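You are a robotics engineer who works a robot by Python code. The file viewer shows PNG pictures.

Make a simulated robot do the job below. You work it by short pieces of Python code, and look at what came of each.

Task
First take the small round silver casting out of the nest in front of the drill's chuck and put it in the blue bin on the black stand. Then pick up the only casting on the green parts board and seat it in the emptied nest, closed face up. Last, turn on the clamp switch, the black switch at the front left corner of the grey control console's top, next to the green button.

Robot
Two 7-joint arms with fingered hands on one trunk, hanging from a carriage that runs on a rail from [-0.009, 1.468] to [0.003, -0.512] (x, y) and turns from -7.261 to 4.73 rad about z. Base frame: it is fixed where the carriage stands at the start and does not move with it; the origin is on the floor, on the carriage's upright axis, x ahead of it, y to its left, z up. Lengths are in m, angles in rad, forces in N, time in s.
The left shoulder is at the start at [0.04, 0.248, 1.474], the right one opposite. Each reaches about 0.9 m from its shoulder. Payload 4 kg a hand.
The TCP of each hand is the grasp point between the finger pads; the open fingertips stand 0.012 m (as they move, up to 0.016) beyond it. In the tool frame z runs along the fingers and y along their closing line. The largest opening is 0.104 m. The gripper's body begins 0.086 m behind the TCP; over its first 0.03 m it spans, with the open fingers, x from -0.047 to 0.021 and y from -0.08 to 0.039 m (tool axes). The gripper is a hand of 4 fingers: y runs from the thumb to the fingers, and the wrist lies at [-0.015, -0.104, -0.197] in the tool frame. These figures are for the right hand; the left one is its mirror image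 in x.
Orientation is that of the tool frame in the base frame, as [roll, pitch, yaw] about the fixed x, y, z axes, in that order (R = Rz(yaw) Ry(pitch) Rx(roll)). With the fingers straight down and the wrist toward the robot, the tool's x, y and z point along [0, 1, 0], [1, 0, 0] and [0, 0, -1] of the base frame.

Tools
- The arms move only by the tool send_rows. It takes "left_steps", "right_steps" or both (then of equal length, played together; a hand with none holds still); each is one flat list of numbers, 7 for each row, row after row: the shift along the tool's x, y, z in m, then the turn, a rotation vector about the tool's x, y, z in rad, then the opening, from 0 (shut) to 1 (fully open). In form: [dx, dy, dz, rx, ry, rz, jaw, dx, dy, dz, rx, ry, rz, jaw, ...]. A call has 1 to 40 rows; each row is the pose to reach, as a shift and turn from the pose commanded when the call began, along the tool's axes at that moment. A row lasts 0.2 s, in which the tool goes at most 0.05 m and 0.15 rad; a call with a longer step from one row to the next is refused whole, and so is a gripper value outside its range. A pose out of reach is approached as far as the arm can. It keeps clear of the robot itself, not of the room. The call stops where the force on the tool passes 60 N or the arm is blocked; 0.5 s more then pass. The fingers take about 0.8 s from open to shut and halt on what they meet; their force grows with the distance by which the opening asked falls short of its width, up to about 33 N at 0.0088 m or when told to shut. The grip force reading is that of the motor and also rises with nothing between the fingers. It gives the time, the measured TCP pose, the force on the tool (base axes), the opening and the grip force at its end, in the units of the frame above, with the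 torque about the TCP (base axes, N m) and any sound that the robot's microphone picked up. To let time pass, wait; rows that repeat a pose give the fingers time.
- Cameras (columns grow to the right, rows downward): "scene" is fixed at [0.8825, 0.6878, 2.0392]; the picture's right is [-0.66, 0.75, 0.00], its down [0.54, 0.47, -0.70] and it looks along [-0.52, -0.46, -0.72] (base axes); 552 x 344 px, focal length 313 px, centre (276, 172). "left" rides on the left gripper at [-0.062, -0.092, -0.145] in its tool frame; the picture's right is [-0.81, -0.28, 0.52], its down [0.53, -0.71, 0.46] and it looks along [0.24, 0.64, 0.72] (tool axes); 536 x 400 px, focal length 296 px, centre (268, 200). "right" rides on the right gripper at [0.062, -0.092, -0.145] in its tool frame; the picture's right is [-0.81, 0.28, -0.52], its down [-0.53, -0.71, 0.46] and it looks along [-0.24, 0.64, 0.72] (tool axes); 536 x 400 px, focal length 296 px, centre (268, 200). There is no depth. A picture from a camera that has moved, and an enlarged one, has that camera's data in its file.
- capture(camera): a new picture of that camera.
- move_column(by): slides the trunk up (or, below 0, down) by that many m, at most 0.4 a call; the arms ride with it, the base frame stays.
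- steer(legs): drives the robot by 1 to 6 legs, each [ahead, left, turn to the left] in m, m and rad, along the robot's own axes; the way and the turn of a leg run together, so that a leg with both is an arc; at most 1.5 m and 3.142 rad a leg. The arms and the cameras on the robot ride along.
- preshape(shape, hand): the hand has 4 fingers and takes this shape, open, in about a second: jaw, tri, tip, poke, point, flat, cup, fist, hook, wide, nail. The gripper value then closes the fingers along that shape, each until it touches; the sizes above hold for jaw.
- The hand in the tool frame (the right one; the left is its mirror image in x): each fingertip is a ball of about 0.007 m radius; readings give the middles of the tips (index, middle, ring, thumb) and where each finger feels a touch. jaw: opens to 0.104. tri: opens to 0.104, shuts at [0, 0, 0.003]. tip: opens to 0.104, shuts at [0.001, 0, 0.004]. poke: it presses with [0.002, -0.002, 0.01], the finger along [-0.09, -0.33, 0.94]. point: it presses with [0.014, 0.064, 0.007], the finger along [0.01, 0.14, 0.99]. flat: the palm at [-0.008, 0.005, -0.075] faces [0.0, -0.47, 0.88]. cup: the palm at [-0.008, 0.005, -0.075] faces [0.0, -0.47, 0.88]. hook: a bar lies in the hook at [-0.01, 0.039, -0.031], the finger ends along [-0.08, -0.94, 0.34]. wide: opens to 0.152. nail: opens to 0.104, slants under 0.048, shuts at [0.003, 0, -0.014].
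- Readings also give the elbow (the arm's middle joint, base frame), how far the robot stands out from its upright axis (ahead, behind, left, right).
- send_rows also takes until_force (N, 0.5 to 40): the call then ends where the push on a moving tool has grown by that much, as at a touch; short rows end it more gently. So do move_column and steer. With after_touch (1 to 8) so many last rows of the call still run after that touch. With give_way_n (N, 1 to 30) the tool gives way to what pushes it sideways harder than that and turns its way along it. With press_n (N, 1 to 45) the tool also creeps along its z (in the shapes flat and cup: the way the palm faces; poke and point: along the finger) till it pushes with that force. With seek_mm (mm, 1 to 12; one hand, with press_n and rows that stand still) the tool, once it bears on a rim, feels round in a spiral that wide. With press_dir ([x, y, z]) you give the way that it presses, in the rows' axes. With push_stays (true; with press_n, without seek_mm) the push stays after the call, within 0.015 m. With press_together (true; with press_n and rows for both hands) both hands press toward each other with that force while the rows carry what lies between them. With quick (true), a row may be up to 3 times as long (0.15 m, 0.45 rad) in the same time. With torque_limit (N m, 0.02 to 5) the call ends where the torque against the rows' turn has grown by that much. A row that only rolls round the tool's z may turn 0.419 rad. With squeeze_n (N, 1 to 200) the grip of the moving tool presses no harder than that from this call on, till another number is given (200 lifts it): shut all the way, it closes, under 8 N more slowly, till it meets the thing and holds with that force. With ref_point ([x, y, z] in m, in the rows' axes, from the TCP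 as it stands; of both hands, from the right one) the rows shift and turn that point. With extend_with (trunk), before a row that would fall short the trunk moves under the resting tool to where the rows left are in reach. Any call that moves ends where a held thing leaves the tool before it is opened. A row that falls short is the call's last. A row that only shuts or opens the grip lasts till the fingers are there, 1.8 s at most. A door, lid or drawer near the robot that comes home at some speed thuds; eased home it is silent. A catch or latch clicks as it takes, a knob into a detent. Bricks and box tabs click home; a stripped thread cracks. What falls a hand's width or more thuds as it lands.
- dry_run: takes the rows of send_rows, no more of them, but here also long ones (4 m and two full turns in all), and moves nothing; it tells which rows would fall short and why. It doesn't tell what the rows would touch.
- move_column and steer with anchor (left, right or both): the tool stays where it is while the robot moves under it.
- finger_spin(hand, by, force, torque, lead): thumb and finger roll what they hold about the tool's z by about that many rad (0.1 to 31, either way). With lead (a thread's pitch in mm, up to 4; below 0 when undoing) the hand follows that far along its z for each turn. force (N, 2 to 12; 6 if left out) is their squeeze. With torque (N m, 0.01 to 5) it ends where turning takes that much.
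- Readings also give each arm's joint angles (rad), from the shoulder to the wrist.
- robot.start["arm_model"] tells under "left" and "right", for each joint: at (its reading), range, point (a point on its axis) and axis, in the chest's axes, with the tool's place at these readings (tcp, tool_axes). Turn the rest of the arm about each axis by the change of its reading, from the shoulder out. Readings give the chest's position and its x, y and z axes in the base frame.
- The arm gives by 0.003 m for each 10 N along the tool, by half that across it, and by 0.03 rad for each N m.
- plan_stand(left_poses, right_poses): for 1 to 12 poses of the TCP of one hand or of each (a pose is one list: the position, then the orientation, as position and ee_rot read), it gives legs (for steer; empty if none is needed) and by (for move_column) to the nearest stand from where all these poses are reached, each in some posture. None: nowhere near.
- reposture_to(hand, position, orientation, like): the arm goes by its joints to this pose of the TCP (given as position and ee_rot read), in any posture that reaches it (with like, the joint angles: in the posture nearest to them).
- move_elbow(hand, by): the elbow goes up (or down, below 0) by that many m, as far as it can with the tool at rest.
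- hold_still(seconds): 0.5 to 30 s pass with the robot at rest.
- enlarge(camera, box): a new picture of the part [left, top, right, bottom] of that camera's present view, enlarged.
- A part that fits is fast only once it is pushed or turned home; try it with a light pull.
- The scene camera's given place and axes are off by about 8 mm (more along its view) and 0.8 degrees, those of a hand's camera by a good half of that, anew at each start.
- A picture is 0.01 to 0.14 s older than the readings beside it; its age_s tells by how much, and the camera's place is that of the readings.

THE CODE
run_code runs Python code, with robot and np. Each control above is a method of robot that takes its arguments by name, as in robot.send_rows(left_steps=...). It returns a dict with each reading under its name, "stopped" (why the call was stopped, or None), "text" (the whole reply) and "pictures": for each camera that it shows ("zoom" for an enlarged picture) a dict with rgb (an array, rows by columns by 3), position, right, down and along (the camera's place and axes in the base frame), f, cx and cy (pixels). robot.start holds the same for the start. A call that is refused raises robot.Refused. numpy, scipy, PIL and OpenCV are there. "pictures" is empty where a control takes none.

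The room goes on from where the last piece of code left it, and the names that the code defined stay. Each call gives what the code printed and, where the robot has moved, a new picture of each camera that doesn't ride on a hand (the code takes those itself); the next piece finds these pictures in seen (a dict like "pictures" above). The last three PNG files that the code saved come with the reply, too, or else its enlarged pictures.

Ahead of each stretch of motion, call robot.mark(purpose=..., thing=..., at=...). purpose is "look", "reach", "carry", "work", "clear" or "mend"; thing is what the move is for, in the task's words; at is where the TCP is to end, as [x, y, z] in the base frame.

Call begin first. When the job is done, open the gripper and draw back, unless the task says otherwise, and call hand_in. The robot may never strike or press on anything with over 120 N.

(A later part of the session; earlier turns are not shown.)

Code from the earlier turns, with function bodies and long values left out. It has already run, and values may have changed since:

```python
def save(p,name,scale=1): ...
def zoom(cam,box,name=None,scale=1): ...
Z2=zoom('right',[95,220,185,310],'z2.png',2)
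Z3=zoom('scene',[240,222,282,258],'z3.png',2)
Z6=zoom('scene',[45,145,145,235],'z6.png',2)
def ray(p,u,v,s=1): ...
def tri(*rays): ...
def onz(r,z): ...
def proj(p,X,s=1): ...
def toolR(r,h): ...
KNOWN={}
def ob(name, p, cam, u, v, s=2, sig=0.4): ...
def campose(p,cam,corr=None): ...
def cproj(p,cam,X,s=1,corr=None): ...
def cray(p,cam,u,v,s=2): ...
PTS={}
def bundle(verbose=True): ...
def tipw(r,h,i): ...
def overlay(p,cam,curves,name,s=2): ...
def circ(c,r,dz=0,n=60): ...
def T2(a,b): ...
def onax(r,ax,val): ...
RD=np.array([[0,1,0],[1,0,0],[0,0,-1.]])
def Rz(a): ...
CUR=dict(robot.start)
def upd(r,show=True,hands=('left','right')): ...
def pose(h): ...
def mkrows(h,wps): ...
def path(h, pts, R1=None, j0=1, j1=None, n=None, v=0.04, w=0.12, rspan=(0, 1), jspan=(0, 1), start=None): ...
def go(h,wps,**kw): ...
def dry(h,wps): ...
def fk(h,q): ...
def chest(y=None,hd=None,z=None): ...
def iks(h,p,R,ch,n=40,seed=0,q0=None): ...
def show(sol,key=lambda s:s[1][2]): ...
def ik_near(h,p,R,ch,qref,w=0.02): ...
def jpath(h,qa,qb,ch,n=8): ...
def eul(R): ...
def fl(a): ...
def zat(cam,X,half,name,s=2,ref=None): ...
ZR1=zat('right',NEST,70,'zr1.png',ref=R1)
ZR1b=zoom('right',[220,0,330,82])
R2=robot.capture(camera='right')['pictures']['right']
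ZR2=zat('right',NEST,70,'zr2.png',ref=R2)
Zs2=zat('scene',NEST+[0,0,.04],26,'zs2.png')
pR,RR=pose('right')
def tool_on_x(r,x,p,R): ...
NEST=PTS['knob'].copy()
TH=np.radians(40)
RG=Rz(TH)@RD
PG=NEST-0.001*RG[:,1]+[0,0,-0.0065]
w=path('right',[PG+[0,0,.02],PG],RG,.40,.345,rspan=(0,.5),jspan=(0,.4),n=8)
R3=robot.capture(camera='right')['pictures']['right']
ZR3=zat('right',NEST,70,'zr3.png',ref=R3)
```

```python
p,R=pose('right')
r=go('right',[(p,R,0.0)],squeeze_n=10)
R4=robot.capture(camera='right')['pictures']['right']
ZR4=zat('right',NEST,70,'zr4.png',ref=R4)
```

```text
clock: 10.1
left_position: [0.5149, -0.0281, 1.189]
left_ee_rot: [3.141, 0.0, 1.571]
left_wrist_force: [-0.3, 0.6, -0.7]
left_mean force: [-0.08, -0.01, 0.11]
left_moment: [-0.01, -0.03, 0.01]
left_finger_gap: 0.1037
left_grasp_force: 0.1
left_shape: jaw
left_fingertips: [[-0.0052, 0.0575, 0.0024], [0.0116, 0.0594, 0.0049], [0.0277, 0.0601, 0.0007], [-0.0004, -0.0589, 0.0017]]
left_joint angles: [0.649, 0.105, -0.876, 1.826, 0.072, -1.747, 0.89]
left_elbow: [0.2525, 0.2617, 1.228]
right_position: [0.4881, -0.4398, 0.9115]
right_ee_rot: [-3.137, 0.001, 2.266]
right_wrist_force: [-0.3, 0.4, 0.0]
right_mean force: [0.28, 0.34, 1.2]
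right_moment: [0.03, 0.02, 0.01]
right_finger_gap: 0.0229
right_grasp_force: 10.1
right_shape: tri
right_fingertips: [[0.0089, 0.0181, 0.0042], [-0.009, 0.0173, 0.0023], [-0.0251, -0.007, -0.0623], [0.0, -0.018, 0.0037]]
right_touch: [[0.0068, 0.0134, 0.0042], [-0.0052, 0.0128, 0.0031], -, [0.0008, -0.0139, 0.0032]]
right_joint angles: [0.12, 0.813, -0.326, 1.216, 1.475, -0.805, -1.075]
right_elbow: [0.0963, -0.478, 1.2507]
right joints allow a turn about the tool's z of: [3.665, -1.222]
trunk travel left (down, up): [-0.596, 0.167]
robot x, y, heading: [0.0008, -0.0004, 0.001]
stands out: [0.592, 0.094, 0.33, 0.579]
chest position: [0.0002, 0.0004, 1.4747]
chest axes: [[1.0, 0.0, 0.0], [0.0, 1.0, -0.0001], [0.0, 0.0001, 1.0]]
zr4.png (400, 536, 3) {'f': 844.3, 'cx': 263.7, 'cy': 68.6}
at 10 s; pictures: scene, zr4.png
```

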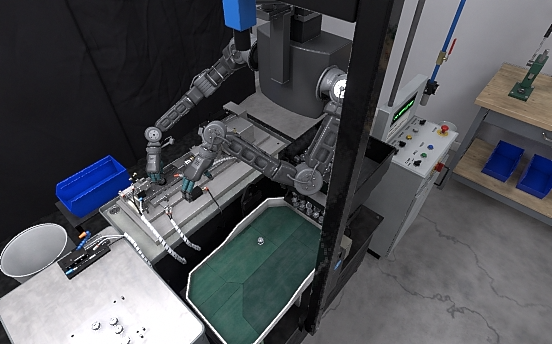

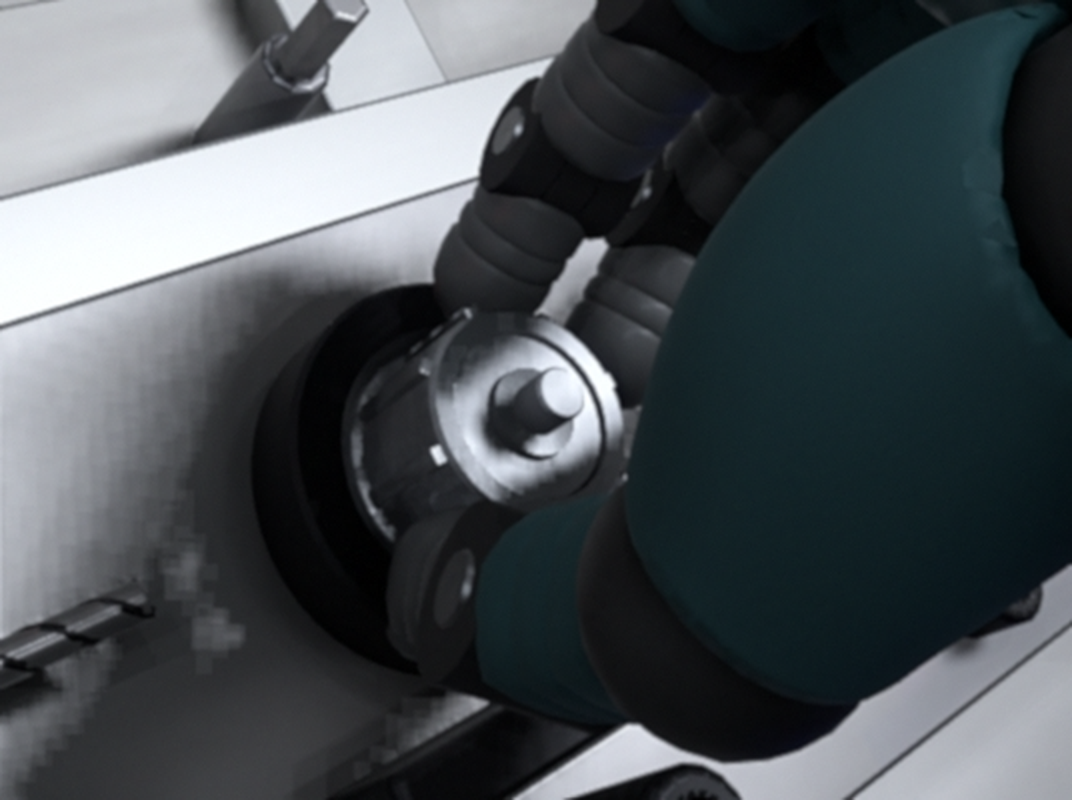

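```python
GRASP_R=(np.array(CUR['right_position']),toolR(CUR,'right'))
BIN=np.array([0.665,-0.84,0.70])
robot.mark(purpose='carry',thing='casting from the nest to the blue bin',at=fl(BIN))
p,R=pose('right')
w=path('right',[p+[0,0,.08],p+[0,-.01,.15]],R,0,0,n=8)
w=[(p+[0,0,.003],R,0)]+w
r=go('right',w)
R5=robot.capture(camera='right')['pictures']['right']; save(R5,'r5.png',2)
ZR5=zat('right',NEST,50,'zr5.png',ref=R5)
Zs5=zat('scene',NEST+[0,0,-.02],10,'zs5.png')
for uv in [(880,150),(1104,20),(20,640)]: print('curtain foot',onz(cray(Z6,'scene',*uv),0),onz(cray(Z6,'scene',*uv),0.3))
```

```text
clock: 12.3
left_position: [0.5149, -0.0279, 1.1891]
left_ee_rot: [3.141, 0.0, 1.571]
left_wrist_force: [-0.2, 0.3, 0.1]
left_moment: [0.0, 0.0, -0.03]
left_finger_gap: 0.1037
left_grasp_force: 0.1
left_shape: jaw
left_fingertips: [[-0.0052, 0.0575, 0.0024], [0.0116, 0.0594, 0.0049], [0.0277, 0.0601, 0.0007], [-0.0004, -0.0589, 0.0017]]
left_joint angles: [0.649, 0.105, -0.876, 1.826, 0.072, -1.747, 0.89]
left_elbow: [0.2525, 0.2617, 1.228]
right_position: [0.4861, -0.4496, 1.0619]
right_ee_rot: [-3.137, 0.003, 2.266]
right_wrist_force: [-0.2, 0.4, -1.0]
right_moment: [0.03, 0.01, 0.02]
right_finger_gap: 0.0219
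right_grasp_force: 9.7
right_shape: tri
right_fingertips: [[0.0089, 0.0181, 0.0042], [-0.009, 0.0173, 0.0023], [-0.025, -0.0052, -0.065], [0.0, -0.018, 0.0037]]
right_touch: [[0.0073, 0.0136, 0.0037], [-0.0065, 0.0135, 0.003], -, [0.0001, -0.0133, 0.0036]]
right_joint angles: [-0.003, 1.098, -0.169, 1.599, 1.52, -0.922, -0.768]
right_elbow: [0.0694, -0.5364, 1.3209]
right joints allow a turn about the tool's z of: [2.443, -2.443]
trunk travel left (down, up): [-0.596, 0.167]
robot x, y, heading: [0.0008, -0.0004, 0.001]
stands out: [0.592, 0.094, 0.33, 0.611]
chest position: [0.0002, 0.0005, 1.4747]
chest axes: [[1.0, 0.0, 0.0], [0.0, 1.0, 0.0], [0.0, 0.0, 1.0]]
zr5.png (400, 536, 3) {'f': 1182.0, 'cx': 588.0, 'cy': -148.0}
zs5.png (344, 552, 3) {'f': 5013.7, 'cx': 2116.0, 'cy': 28.0}
curtain foot [ 0.2098 -1.6619  0.    ] [ 0.3088 -1.3174  0.3   ]
curtain foot [-0.1105 -1.6599  0.    ] [ 0.0355 -1.3157  0.3   ]
curtain foot [ 1.1728 -1.6797  0.    ] [ 1.1305 -1.3326  0.3   ]
at 12 s; pictures: scene, r5.png, zr5.png, zs5.png
```

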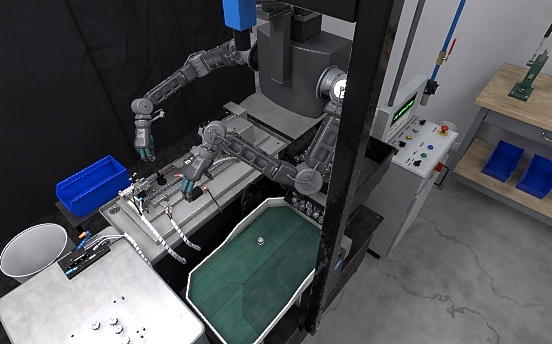

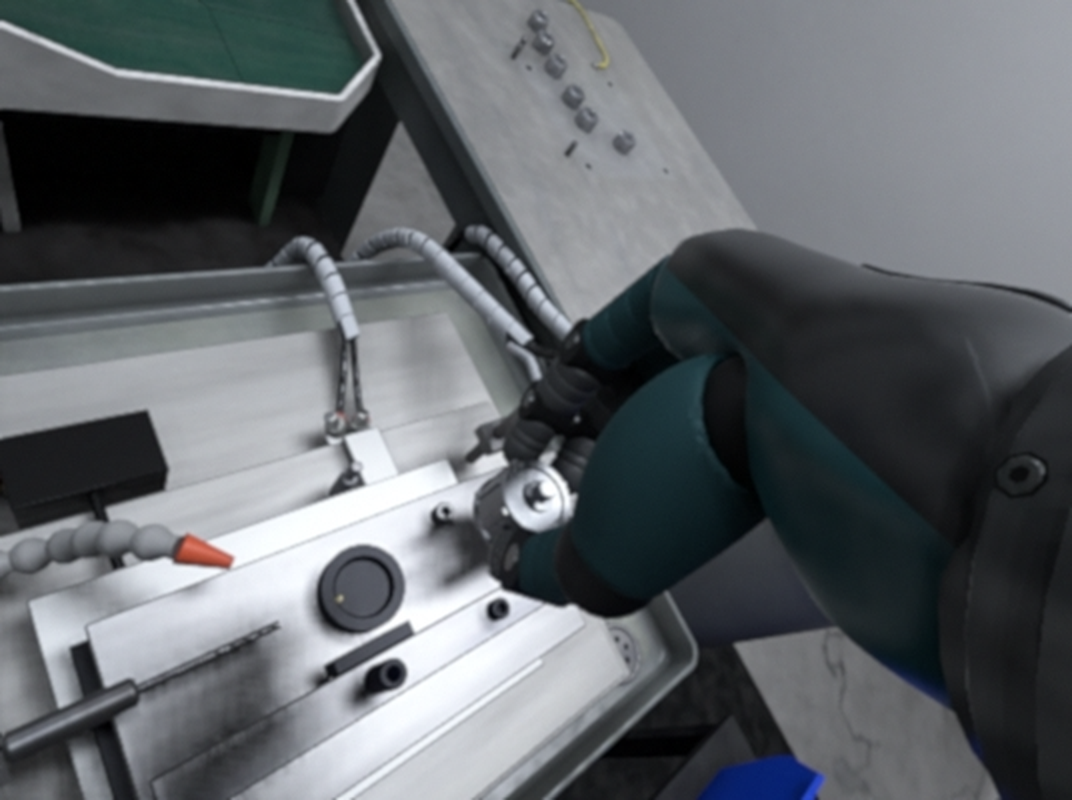

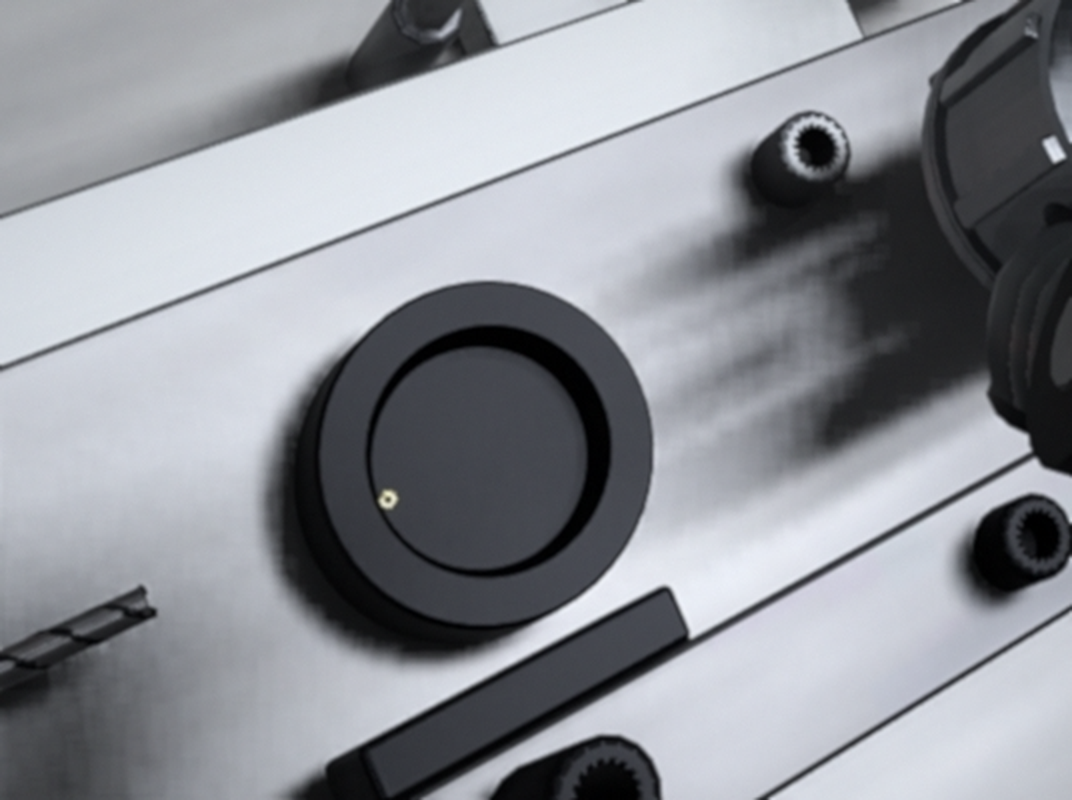

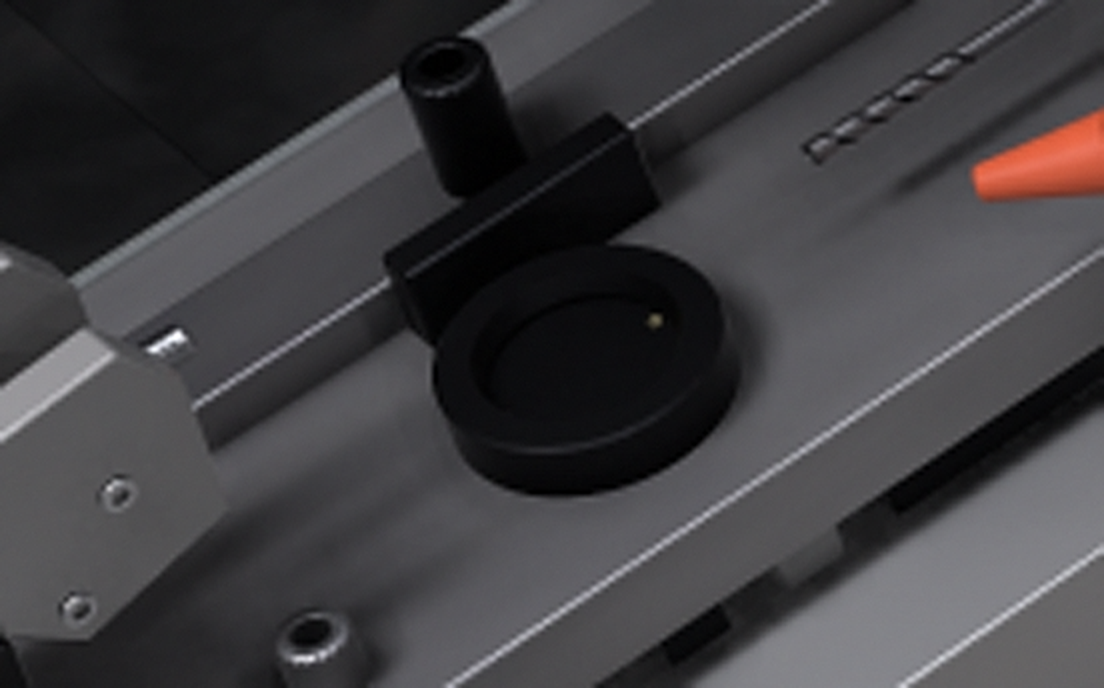

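```python
ob('brass',ZR5,'right',388,499);ob('brass',Zs5,'scene',656,321,sig=.2)
ob('bolt',ZR5,'right',817,147)
print(tri(cray(ZR5,'right',388,499),cray(Zs5,'scene',656,321)), NEST)
Zb=zat('right',tri(cray(ZR5,'right',388,499),cray(Zs5,'scene',656,321))[0]+[.01,0,0],22,'zb.png',ref=R5)
def boxdist(P,lo,hi): 
    P=np.atleast_2d(P); return np.linalg.norm(np.maximum(np.maximum(np.array(lo)-P,P-np.array(hi)),0),axis=1).min()
OBST={'hopper':([-.26,0.0,0.6],[.16,.39,1.13]),'post':([.45,.46,.6],[.53,.54,2.0]),'motor':([-.15,-.56,.6],[.33,-.36,1.07]),'pole':([-.48,.18,1.1],[-.38,.27,2.2]),'display':([-.85,.14,.8],[-.39,.27,1.2]),'cam':([.44,.14,1.72],[.56,.5,2.1])}
def armpts(h,q,ch):
    c,Rc=ch; a,b,P=fk(h,q); W=[c+Rc@x for x in (P[1],P[3],P[5],a)]
    t=np.linspace(0,1,10)[:,None]
    return np.vstack([W[i]*(1-t)+W[i+1]*t for i in range(3)])
def clear(h,q,ch,names=None): 
    P=armpts(h,q,ch); return {k:round(float(boxdist(P,*v)),3) for k,v in OBST.items() if boxdist(P,*v)<0.25}
q=np.array(CUR['left_joint angles']); pL,RL=pose('left')
for y in np.linspace(0,-.49,8):
    q,e,err,m=ik_near('left',pL,RL,chest(y,0),q); print(round(y,2),q,e,round(err,4),round(m,2),clear('left',q,chest(y,0)))
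print('trunk down',clear('left',q,chest(-.49,0,1.274)))
qL=q
print('right bin')
for hd in (0,.15,.3):
  for dz in (-.15,-.2):
    for yaw in (0,.35):
        s=ik_near('right',BIN,Rz(yaw)@RD,chest(-.5,hd,1.474+dz),np.array([0.5,.5,-.2,.8,.5,-.6,0]),w=.003); print(hd,dz,yaw,s)
```

```text
(array([ 0.4761, -0.4387,  0.8925]), [0.0001, 0.0001]) [ 0.4892 -0.4382  0.9173]
zb.png (400, 536, 3) {'f': 2684.6, 'cx': 1081.1, 'cy': -663.1}
0.0 [ 0.6473  0.1065 -0.8767  1.8291  0.0697 -1.7474  0.8921] [0.2518 0.2593 1.2272] 0.0 0.26 {'hopper': 0.134}
-0.07 [ 0.5817  0.2691 -0.7805  1.9697  0.1452 -1.7309  0.83  ] [0.2337 0.2437 1.2206] 0.0 0.28 {'hopper': 0.117}
-0.14 [ 0.5068  0.4274 -0.6583  2.0697  0.2433 -1.6852  0.7642] [0.2092 0.2257 1.2216] 0.0 0.32 {'hopper': 0.104}
-0.21 [ 0.4185  0.5795 -0.5116  2.1269  0.3624 -1.6122  0.6916] [0.1795 0.2034 1.23  ] 0.0 0.39 {'hopper': 0.102}
-0.28 [ 0.3135  0.7183 -0.3443  2.1389  0.4956 -1.5176  0.6058] [0.1467 0.1741 1.2448] 0.0 0.37 {'hopper': 0.115}
-0.35 [ 0.1939  0.8303 -0.1625  2.1052  0.6325 -1.4157  0.496 ] [0.1147 0.1345 1.2622] 0.0 0.41 {'hopper': 0.132}
-0.42 [ 0.0786  0.901   0.0192  2.0274  0.7631 -1.3281  0.3527] [0.0889 0.0831 1.2768] 0.0 0.49 {'hopper': 0.147}
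-0.49 [ 0.0021  0.938   0.1711  1.908   0.8829 -1.2677  0.1814] [0.0736 0.0231 1.2871] 0.0 0.61 {'hopper': 0.157}
trunk down {'hopper': 0.0, 'motor': 0.235}
right bin
0 -0.15 0 (array([ 0.784 ,  0.1781, -0.2021,  0.188 ,  0.6187, -0.3501, -0.4097]), array([ 0.2906, -0.7997,  1.1184]), 0.00045206051279637226, 0.15312591124762057)
0 -0.15 0.35 (array([ 0.7884,  0.1986,  0.0162,  0.1823,  0.8648, -0.5058, -1.1291]), array([ 0.2902, -0.8128,  1.1217]), 0.011285966609480672, 0.14735815224559726)
0 -0.2 0 (array([ 0.5526,  0.3083, -0.311 ,  0.776 ,  0.451 , -0.637 , -0.0208]), array([ 0.2317, -0.8378,  1.0238]), 3.2226083028387877e-07, 0.7097221926798921)
0 -0.2 0.35 (array([ 0.6471,  0.2962, -0.2286,  0.588 ,  0.8502, -0.6882, -0.7547]), array([ 0.2553, -0.8364,  1.0429]), 4.6565816641410005e-06, 0.5530993879835653)
0.15 -0.15 0 (array([ 0.4343,  0.4029, -0.2337,  0.7317,  0.523 , -0.5109, -0.0261]), array([ 0.2499, -0.8359,  1.0633]), 4.4278497971962755e-07, 0.6968269607985254)
0.15 -0.15 0.35 (array([ 0.5388,  0.3782, -0.0922,  0.5252,  0.9722, -0.598 , -0.8968]), array([ 0.2767, -0.8283,  1.08  ]), 7.482136657175769e-06, 0.4903198115003409)
0.15 -0.2 0 (array([ 0.3424,  0.4672, -0.2037,  1.0077,  0.4651, -0.6808,  0.0917]), array([ 0.2259, -0.8596,  1.0086]), 9.824305089547417e-07, 0.8686753626843788)
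0.15 -0.2 0.35 (array([ 0.4106,  0.4996, -0.2116,  0.8786,  0.9112, -0.7004, -0.5709]), array([ 0.243 , -0.8664,  1.0221]), 1.4055152876923942e-06, 0.843655818379504)
0.3 -0.15 0 (array([ 0.2012,  0.5311, -0.1034,  0.9389,  0.5288, -0.5367,  0.0936]), array([ 0.2447, -0.8543,  1.0544]), 1.0509776291713391e-06, 0.9040330902080455)
0.3 -0.15 0.35 (array([ 0.2707,  0.544 , -0.0627,  0.797 ,  1.0443, -0.5932, -0.7129]), array([ 0.2632, -0.8535,  1.0638]), 2.7654002478933843e-06, 0.7620645370497984)
0.3 -0.2 0 (array([ 0.1155,  0.5758, -0.04  ,  1.1677,  0.4916, -0.6874,  0.1697]), array([ 0.2257, -0.8749,  1.0066]), 1.7280120275903889e-06, 0.9772791302775721)
0.3 -0.2 0.35 (array([ 0.1685,  0.6538, -0.104 ,  1.0555,  0.9806, -0.6661, -0.4595]), array([ 0.2426, -0.8897,  1.0233]), 1.1262507005971487e-06, 1.0206368604012932)
at 12 s; pictures: zb.png
```

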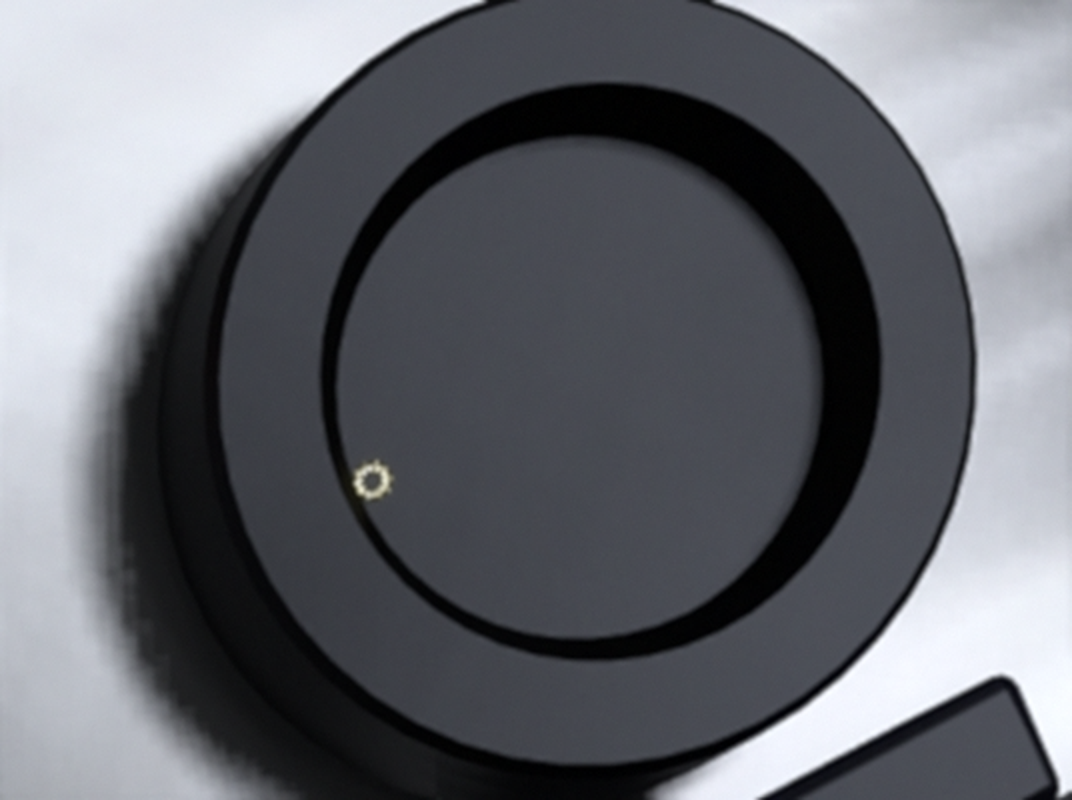

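```python
BOARD=onz(cray(Z3,'scene',541,325),(PTS['g1'][2]+PTS['g2'][2])/2+.0225); print(BOARD,PTS['g1'],PTS['g2'])
qL0=np.array(CUR['left_joint angles'])
for y,hd,dz in [(-.5,0,-.05),(-.5,0.15,-.05),(-.38,0,-.03),(-.3,-.2,0),(-.25,-.3,0)]:
    ch=chest(y,hd,1.474+dz)
    for yaw in (0,.7):
        sol=iks('left',BOARD+[0,0,-.007],Rz(yaw)@RD,ch,10,q0=np.array([.4,.6,-.3,1.2,.3,-.9,.3]))
        sol=[s for s in sol if s[2]>.25]
        print('stand',y,hd,dz,'yaw',yaw,[(np.round(s[1],2).tolist(),clear('left',s[0],ch).get('hopper')) for s in sorted(sol,key=lambda s:s[1][0])][::2])
    s=ik_near('left',PG,RG,ch,np.array([.6,.1,-.5,1.2,.3,-.9,.3]),w=.003);print('   nest',s,clear('left',s[0],ch))
```

```text
[0.3677 0.1198 0.8188] [0.5575 0.2025 0.7968] [0.6484 0.2958 0.7958]
stand -0.5 0 -0.05 yaw 0 [([0.01, -0.03, 1.19], 0.0), ([0.02, 0.02, 1.24], 0.0), ([0.07, 0.04, 1.29], 0.018), ([0.08, 0.05, 1.29], 0.021), ([0.09, 0.05, 1.31], 0.029)]
stand -0.5 0 -0.05 yaw 0.7 [([-0.01, -0.04, 1.19], 0.0), ([0.02, 0.02, 1.25], 0.004), ([0.06, 0.04, 1.29], 0.021), ([0.07, 0.05, 1.29], 0.026)]
   nest (array([ 0.1513, -0.0402, -0.643 ,  1.5131, -0.5695, -1.5064,  1.3377]), array([ 0.1161, -0.2831,  1.1079]), 1.4856681233676605e-06, 0.36119881974794543) {'motor': 0.038}
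stand -0.5 0.15 -0.05 yaw 0 [([0.01, -0.01, 1.21], 0.0), ([0.01, -0.0, 1.21], 0.0), ([0.02, 0.02, 1.24], 0.0), ([0.04, 0.03, 1.26], 0.002), ([0.05, 0.04, 1.27], 0.007)]
stand -0.5 0.15 -0.05 yaw 0.7 [([-0.02, -0.04, 1.17], 0.0), ([-0.01, -0.01, 1.2], 0.0), ([-0.0, -0.0, 1.21], 0.0), ([0.01, 0.01, 1.23], 0.0), ([0.02, 0.02, 1.24], 0.002)]
   nest (array([ 0.2336, -0.1195, -0.7548,  1.3777, -0.5508, -1.4633,  1.328 ]), array([ 0.1091, -0.2931,  1.1182]), 1.3515153354439047e-06, 0.28189769824818495) {'motor': 0.041}
stand -0.38 0 -0.03 yaw 0 [([-0.02, 0.1, 1.22], 0.0), ([0.0, 0.13, 1.25], 0.0), ([0.02, 0.14, 1.26], 0.0), ([0.03, 0.15, 1.28], 0.001), ([0.06, 0.16, 1.29], 0.012)]
stand -0.38 0 -0.03 yaw 0.7 [([-0.03, 0.05, 1.18], 0.0), ([-0.02, 0.07, 1.19], 0.0), ([-0.02, 0.08, 1.2], 0.0), ([0.06, 0.15, 1.27], 0.021)]
   nest (array([ 0.3439, -0.2519, -0.8288,  1.0941, -0.5569, -1.5064,  1.5889]), array([ 0.1659, -0.2345,  1.1605]), 1.4498344470425539e-06, 0.14953570649085307) {'hopper': 0.231, 'motor': 0.053}
stand -0.3 -0.2 0 yaw 0 [([-0.01, 0.12, 1.23], 0.0), ([0.01, 0.16, 1.25], 0.0), ([0.02, -0.07, 1.16], 0.0), ([0.12, 0.22, 1.32], 0.043), ([0.16, 0.22, 1.34], 0.063)]
stand -0.3 -0.2 0 yaw 0.7 [([-0.02, -0.02, 1.17], 0.0), ([0.03, 0.16, 1.24], 0.008), ([0.09, 0.19, 1.28], 0.031), ([0.13, 0.21, 1.29], 0.05)]
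   nest (array([ 0.4572, -0.3015, -0.8093,  0.8322, -0.5017, -1.4868,  1.8098]), array([ 0.2169, -0.2102,  1.2113]), 2.2646171990637893e-06, 0.09991362752460714) {'hopper': 0.227, 'motor': 0.067}
stand -0.25 -0.3 0 yaw 0 [([0.0, 0.17, 1.24], 0.0), ([0.04, 0.22, 1.27], 0.004), ([0.14, 0.26, 1.32], 0.053), ([0.17, 0.26, 1.32], 0.063), ([0.2, 0.26, 1.33], 0.078)]
stand -0.25 -0.3 0 yaw 0.7 [([-0.03, 0.04, 1.19], 0.0), ([0.02, 0.16, 1.22], 0.0), ([0.15, 0.24, 1.29], 0.056), ([0.17, 0.24, 1.3], 0.071)]
   nest (array([ 0.5675, -0.3539, -0.8104,  0.6477, -0.4332, -1.4758,  1.9178]), array([ 0.2431, -0.2044,  1.2353]), 3.740362607746988e-06, 0.04751031983660886) {'hopper': 0.235, 'motor': 0.073}
at 12 s; pictures: none, as the robot has not moved
```

```python
ch=chest(-.5,0,1.474)
for dz in (0,-.05,-.1):
  for yaw in (1.2,1.57):
    c2=chest(-.5,0,1.474+dz)
    sol=[s for s in iks('left',BOARD+[0,0,-.007],Rz(yaw)@RD,c2,10,q0=np.array([.4,.6,-.3,1.2,.3,-.9,.3])) if s[2]>.25]
    print(dz,yaw,[(np.round(s[1],2).tolist(),clear('left',s[0],c2).get('hopper'),round(s[2],2)) for s in sorted(sol,key=lambda s:s[1][0])][::2])
q=qL0
for u in np.linspace(0,1,5):
    q,e,err,m=ik_near('left',np.array([.515,-.528,1.189])*(1-u)+u*np.array([.49,-.25,1.2]),Rz(.5*u)@RD,ch,q); print(q,e,round(m,2),clear('left',q,chest(-.5,0,1.294)))
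r=upd(robot.steer(legs=[[0.003,-0.5,0.0]]))
```

```text
0 1.2 [([0.04, -0.1, 1.19], 0.041, 0.89), ([0.05, -0.13, 1.17], 0.057, 0.74), ([0.07, -0.01, 1.25], 0.023, 1.07), ([0.09, 0.01, 1.28], 0.042, 1.02), ([0.11, 0.01, 1.3], 0.059, 0.87)]
0 1.57 [([0.07, -0.11, 1.18], 0.066, 0.84), ([0.09, -0.03, 1.24], 0.042, 0.99), ([0.11, -0.01, 1.26], 0.057, 0.9)]
-0.05 1.2 [([0.01, -0.08, 1.15], 0.029, 0.93), ([0.03, -0.01, 1.21], 0.0, 0.94), ([0.05, 0.02, 1.24], 0.008, 1.03), ([0.08, 0.03, 1.27], 0.032, 1.02)]
-0.05 1.57 [([0.05, -0.03, 1.19], 0.013, 0.85), ([0.07, -0.0, 1.22], 0.018, 0.88), ([0.08, 0.01, 1.23], 0.027, 0.89), ([0.12, 0.03, 1.28], 0.07, 0.74)]
-0.1 1.2 [([-0.01, -0.03, 1.14], 0.005, 0.82), ([-0.0, -0.1, 1.09], 0.031, 0.86), ([0.04, 0.04, 1.23], 0.007, 0.97), ([0.09, 0.06, 1.28], 0.04, 0.91), ([0.1, 0.06, 1.29], 0.052, 0.82)]
-0.1 1.57 [([0.04, -0.0, 1.16], 0.0, 0.74), ([0.08, 0.04, 1.23], 0.03, 0.84), ([0.09, -0.21, 1.05], 0.113, 0.46), ([0.33, -0.27, 1.21], 0.19, 0.26)]
[ 0.6442  0.1075 -0.8786  1.8384  0.0684 -1.7541  0.8942] [ 0.254  -0.2404  1.2259] 0.25 {'hopper': 0.245, 'motor': 0.041}
[ 0.5762  0.2331 -0.7958  1.9796  0.0648 -1.8202  0.9271] [ 0.2358 -0.1981  1.2168] 0.19 {'hopper': 0.211, 'motor': 0.064}
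[ 0.5037  0.3534 -0.69    2.0902  0.0776 -1.8631  0.954 ] [ 0.214  -0.1577  1.2129] 0.14 {'hopper': 0.167, 'motor': 0.092}
[ 0.4234  0.4668 -0.5593  2.1691  0.1071 -1.8832  0.9759] [ 0.1888 -0.1202  1.2139] 0.12 {'hopper': 0.124, 'motor': 0.124}
[ 0.3338  0.5686 -0.4046  2.214   0.1498 -1.8826  0.9921] [ 0.1614 -0.0872  1.2188] 0.12 {'hopper': 0.087, 'motor': 0.15}
clock: 15.5
left_position: [0.5207, -0.5256, 1.1888]
left_ee_rot: [-3.141, -0.001, 1.58]
left_wrist_force: [0.0, -0.3, -0.6]
left_moment: [-0.02, -0.03, 0.0]
left_finger_gap: 0.1037
left_grasp_force: 0.1
left_shape: jaw
left_fingertips: [[-0.0052, 0.0575, 0.0024], [0.0116, 0.0594, 0.0049], [0.0277, 0.0601, 0.0007], [-0.0004, -0.0589, 0.0017]]
left_joint angles: [0.649, 0.105, -0.876, 1.826, 0.072, -1.747, 0.89]
left_elbow: [0.2509, -0.24, 1.2268]
right_position: [0.4947, -0.9472, 1.0594]
right_ee_rot: [-3.139, 0.001, 2.275]
right_wrist_force: [0.7, 0.6, -0.4]
right_moment: [0.01, -0.02, 0.02]
right_finger_gap: 0.0217
right_grasp_force: 10.6
right_shape: tri
right_fingertips: [[0.0089, 0.017, 0.004], [-0.0101, 0.0168, 0.0025], [-0.0255, -0.0047, -0.0656], [0.0, -0.018, 0.0037]]
right_touch: [[0.0066, 0.0128, 0.0037], [-0.0057, 0.0129, 0.0028], -, [0.0016, -0.0125, 0.0029]]
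right_joint angles: [-0.003, 1.098, -0.169, 1.597, 1.52, -0.922, -0.768]
right_elbow: [0.0753, -1.037, 1.3226]
trunk travel left (down, up): [-0.596, 0.167]
robot x, y, heading: [0.0068, -0.5027, 0.014]
stands out: [0.592, 0.094, 0.33, 0.611]
chest position: [0.0034, -0.5009, 1.4746]
chest axes: [[1.0, 0.0078, 0.0], [-0.0078, 1.0, -0.0001], [0.0, 0.0001, 1.0]]
at 16 s; pictures: scene
```

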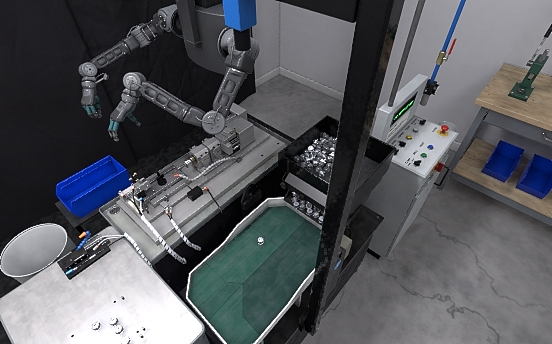

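```python
def chest(y=None,hd=None,z=None):
    c=np.array(CUR['chest position'],float); ax=np.array(CUR['chest axes'])
    if y is not None: c[1]=y; c[0]=-0.006*y
    if z is not None: c[2]=z
    return c,Rz(np.arctan2(ax[0][1],ax[0][0]) if hd is None else hd)
Z20=zoom('scene',[170,85,400,235],'z20.png',2.5)
R6=robot.capture(camera='right')['pictures']['right']; save(R6,'r6.png',2)
L6=robot.capture(camera='left')['pictures']['left']; save(L6,'l6.png',2)
```

```text
z20.png (344, 552, 3) {'f': 718.6, 'cx': 255.4, 'cy': 199.5}
at 16 s; pictures: z20.png, r6.png, l6.png
```

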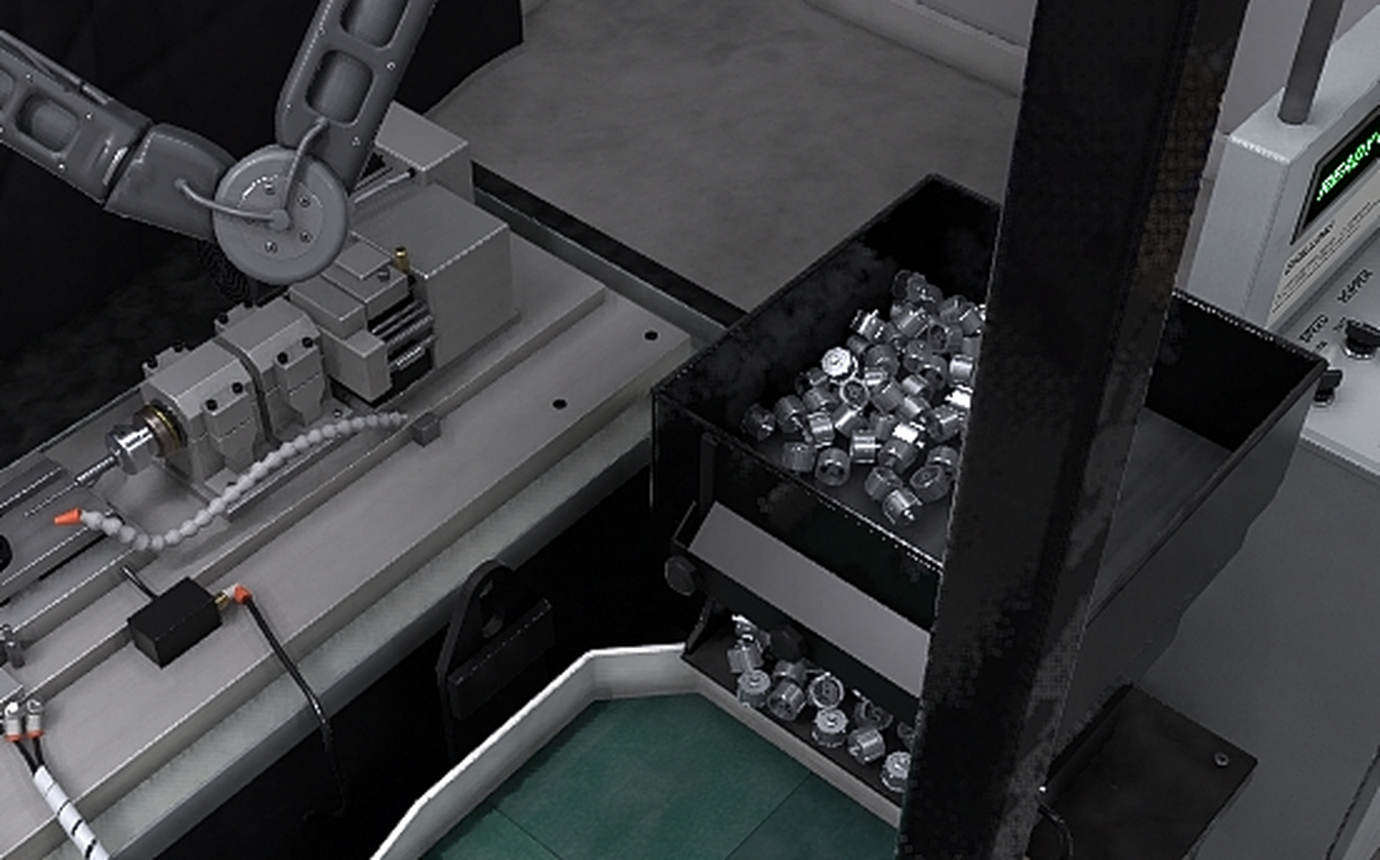

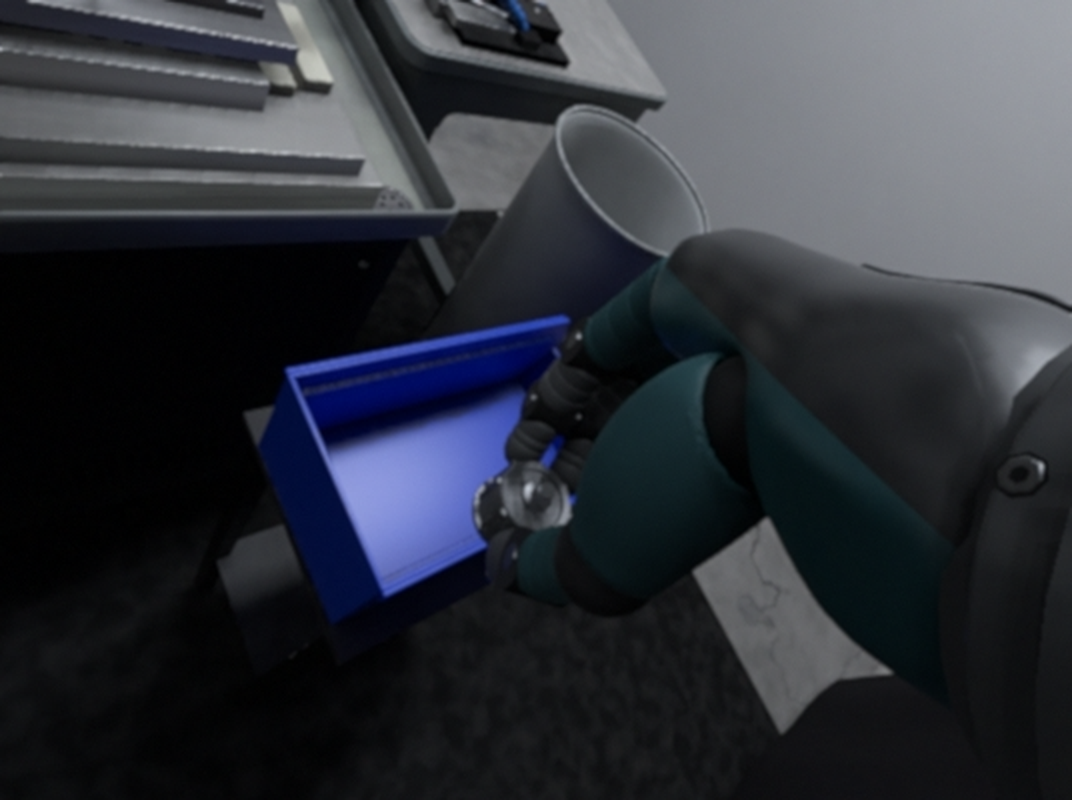

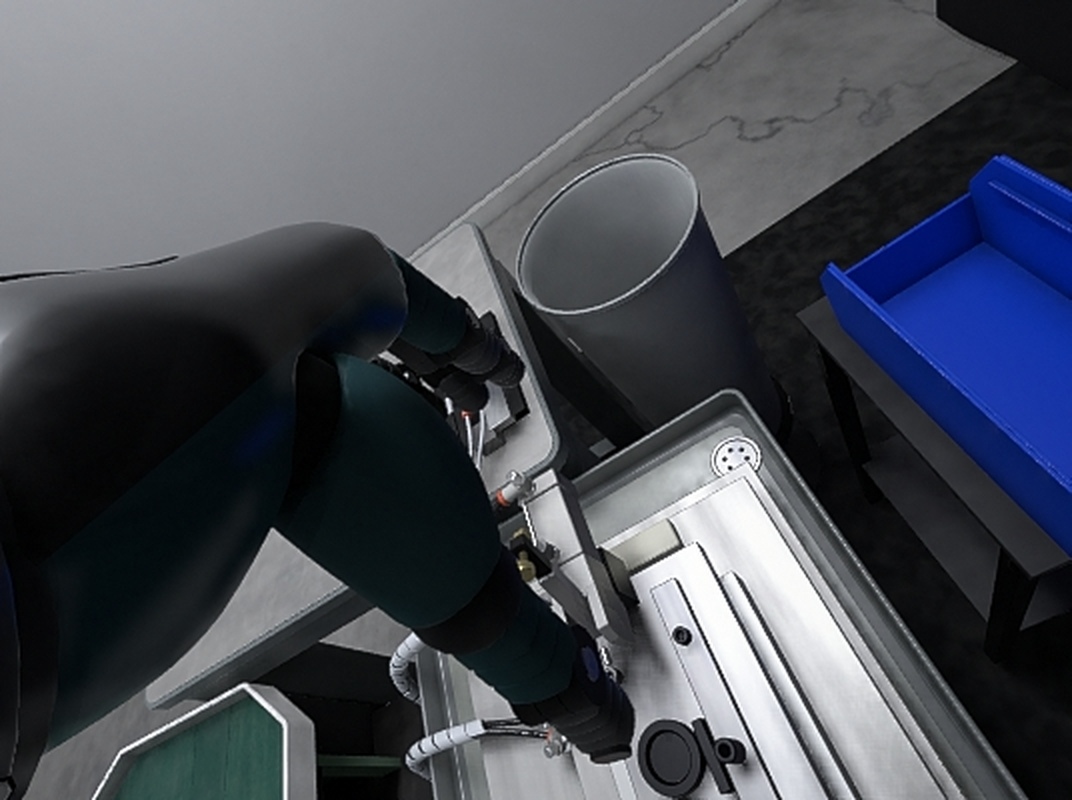

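```python
ZL6=zoom('left',[250,300,384,400],'zl6.png',2)
print('bin near-left',T2((Z6,'scene',790,187),(R6,'right',287,369)),'near-right',T2((Z6,'scene',661,79),(R6,'right',381,597)))
print('bin far-left',T2((Z6,'scene',378,433),(L6,'left',831,264)),'far-right',T2((Z6,'scene',262,303),(L6,'left',1000,157)))
print('floor corner',T2((Z6,'scene',341,430),(L6,'left',983,240)))
zb=.7965
for uv in [(590,700),(697,693),(808,771),(487,806)]: print('board',onz(cray(Z20,'scene',*uv,2.5),zb))
for x in (.12,.14,.16,.18): print('hopper front corner',onax(cray(Z20,'scene',655,390,2.5),0,x),'bottom',onax(cray(Z20,'scene',652,505,2.5),0,x),'lip',onax(cray(Z20,'scene',683,655,2.5),0,x+.03))
for z in (1.0,1.05,1.1,1.15): print(z,[onz(cray(Z20,'scene',*uv,2.5),z) for uv in [(655,390),(932,175),(1326,362)]])
print('motor top',onax(cray(Z20,'scene',468,143,2.5),1,-.40),onax(cray(Z20,'scene',509,225,2.5),1,-.38),onax(cray(Z20,'scene',400,252,2.5),1,-.40),onax(cray(Z20,'scene',237,386,2.5),1,-.40))
```

```text
zl6.png (400, 536, 3) {'f': 1182.0, 'cx': 72.0, 'cy': -400.0}
bin near-left (array([ 0.5389, -0.7573,  0.8007]), [0.0005, 0.0005]) near-right (array([ 0.5422, -0.94  ,  0.7974]), [0.0012, 0.0012])
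bin far-left (array([ 0.8404, -0.7555,  0.7977]), [0.0002, 0.0002]) far-right (array([ 0.843 , -0.9308,  0.7976]), [0.0012, 0.0012])
floor corner (array([ 0.8526, -0.9249,  0.6708]), [0.0001, 0.0001])
board [0.2024 0.0083 0.7965]
board [0.1343 0.0728 0.7965]
board [0.1347 0.1964 0.7965]
board [0.3399 0.02   0.7965]
hopper front corner [0.12   0.0099 1.1073] bottom [0.12   0.007  0.9772] lip [0.15   0.0691 0.8604]
hopper front corner [0.14   0.0276 1.1319] bottom [0.14   0.0248 1.0052] lip [0.17   0.0859 0.8927]
hopper front corner [0.16   0.0453 1.1564] bottom [0.16   0.0426 1.0331] lip [0.19   0.1027 0.925 ]
hopper front corner [0.18  0.063 1.181] bottom [0.18   0.0604 1.0611] lip [0.21   0.1195 0.9572]
1.0 [array([ 0.0325, -0.0675,  1.    ]), array([-0.3794, -0.0716,  1.    ]), array([-0.3832,  0.3443,  1.    ])]
1.05 [array([ 0.0733, -0.0315,  1.05  ]), array([-0.319 , -0.0353,  1.05  ]), array([-0.3226,  0.3607,  1.05  ])]
1.1 [array([0.114 , 0.0046, 1.1   ]), array([-0.2585,  0.0009,  1.1   ]), array([-0.262,  0.377,  1.1  ])]
1.15 [array([0.1548, 0.0407, 1.15  ]), array([-0.1981,  0.0372,  1.15  ]), array([-0.2013,  0.3934,  1.15  ])]
motor top [-0.0719 -0.4     1.0453] [-0.0992 -0.38    0.9423] [ 0.0262 -0.4     0.9715] [ 0.2324 -0.4     0.9385]
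at 16 s; pictures: zl6.png
```

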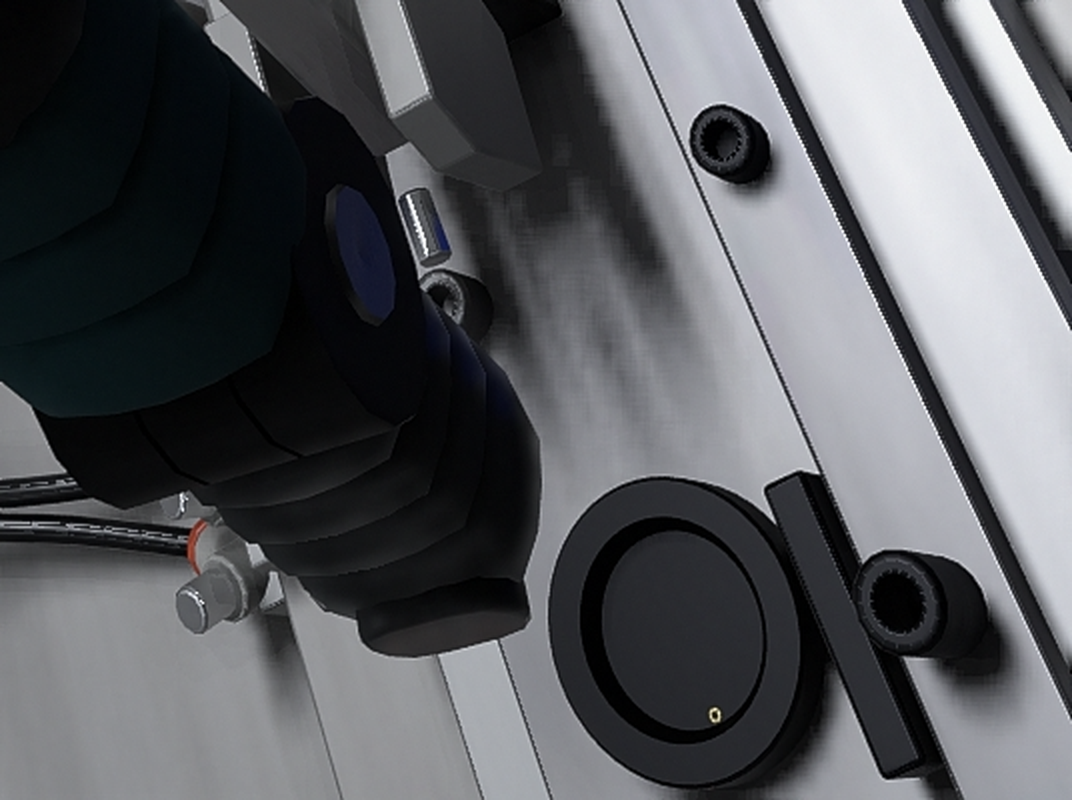

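```python
for n,uv in [('brass',(715,715)),('post',(897,600)),('bolt',(441,298))]: ob(n,ZL6,'left',*uv,sig=.6)
BIN=np.array([0.655,-0.853,0.688])
robot.mark(purpose='carry',thing='casting from the nest to the blue bin',at=fl(BIN))
wr=path('right',[[.63,-.86,1.03],[BIN[0],BIN[1],.925]],RD,0,0,n=10)
wl=path('left',[[.50,-.30,1.22]],Rz(.4)@RD,1,1,n=10)
print(ik_near('right',BIN,RD,chest(z=1.474-.21),np.array([0.5,.5,-.2,.8,.5,-.6,0]),w=.003))
d=robot.dry_run(right_steps=mkrows('right',wr),left_steps=mkrows('left',wl));print(d['text'])
if 'fall short' not in d['text']:
    r=upd(robot.send_rows(right_steps=mkrows('right',wr),left_steps=mkrows('left',wl)))
    R7=robot.capture(camera='right')['pictures']['right']; save(R7,'r7.png',2)
    L7=robot.capture(camera='left')['pictures']['left']; save(L7,'l7.png',2)
```

```text
(array([ 0.5029,  0.3475, -0.2994,  0.8377,  0.4754, -0.6471, -0.0237]), array([ 0.2204, -0.8495,  1.0082]), 1.1568492953326461e-07, 0.7489248712271206)
every row is in reach
left fingertips at the last pose, as now bent (base frame): [[0.554, -0.283, 1.217], [0.549, -0.267, 1.216], [0.543, -0.251, 1.22], [0.444, -0.323, 1.218]]
right fingertips at the last pose, as now bent (base frame): [[0.671, -0.845, 0.922], [0.671, -0.862, 0.923], [0.65, -0.878, 0.991], [0.636, -0.853, 0.923]]
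clock: 18.2
left_position: [0.4982, -0.3015, 1.2208]
left_ee_rot: [3.138, 0.0, 1.97]
left_wrist_force: [0.0, 0.1, 0.4]
left_moment: [0.0, 0.05, 0.01]
left_finger_gap: 0.1037
left_grasp_force: 0.1
left_shape: jaw
left_fingertips: [[-0.0052, 0.0575, 0.0024], [0.0116, 0.0594, 0.0049], [0.0277, 0.0601, 0.0007], [-0.0004, -0.0589, 0.0017]]
left_joint angles: [0.531, 0.592, -0.606, 2.185, 0.258, -1.897, 1.073]
left_elbow: [0.2044, -0.0888, 1.2459]
right_position: [0.6547, -0.854, 0.9267]
right_ee_rot: [3.14, 0.006, 1.571]
right_wrist_force: [0.6, 0.4, -0.1]
right_moment: [0.01, 0.01, 0.0]
right_finger_gap: 0.0217
right_grasp_force: 10.4
right_shape: tri
right_fingertips: [[0.0089, 0.017, 0.004], [-0.0101, 0.0168, 0.0025], [-0.0255, -0.0047, -0.0656], [0.0, -0.018, 0.0037]]
right_touch: [[0.0057, 0.0133, 0.0035], [-0.0068, 0.0128, 0.0031], -, [0.0004, -0.0126, 0.003]]
right_joint angles: [0.501, 0.464, -0.471, 0.976, 0.529, -0.695, 0.147]
right_elbow: [0.2142, -0.8817, 1.2289]
left joints allow a turn about the tool's z of: [4.363, -0.175]
right joints allow a turn about the tool's z of: [1.396, -0.698]
trunk travel left (down, up): [-0.596, 0.167]
robot x, y, heading: [0.0068, -0.5031, 0.016]
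stands out: [0.704, 0.094, 0.494, 0.457]
chest position: [0.0027, -0.5016, 1.4753]
chest axes: [[1.0, 0.0079, 0.0], [-0.0079, 1.0, 0.0001], [0.0, -0.0001, 1.0]]
at 18 s; pictures: scene, r7.png, l7.png
```

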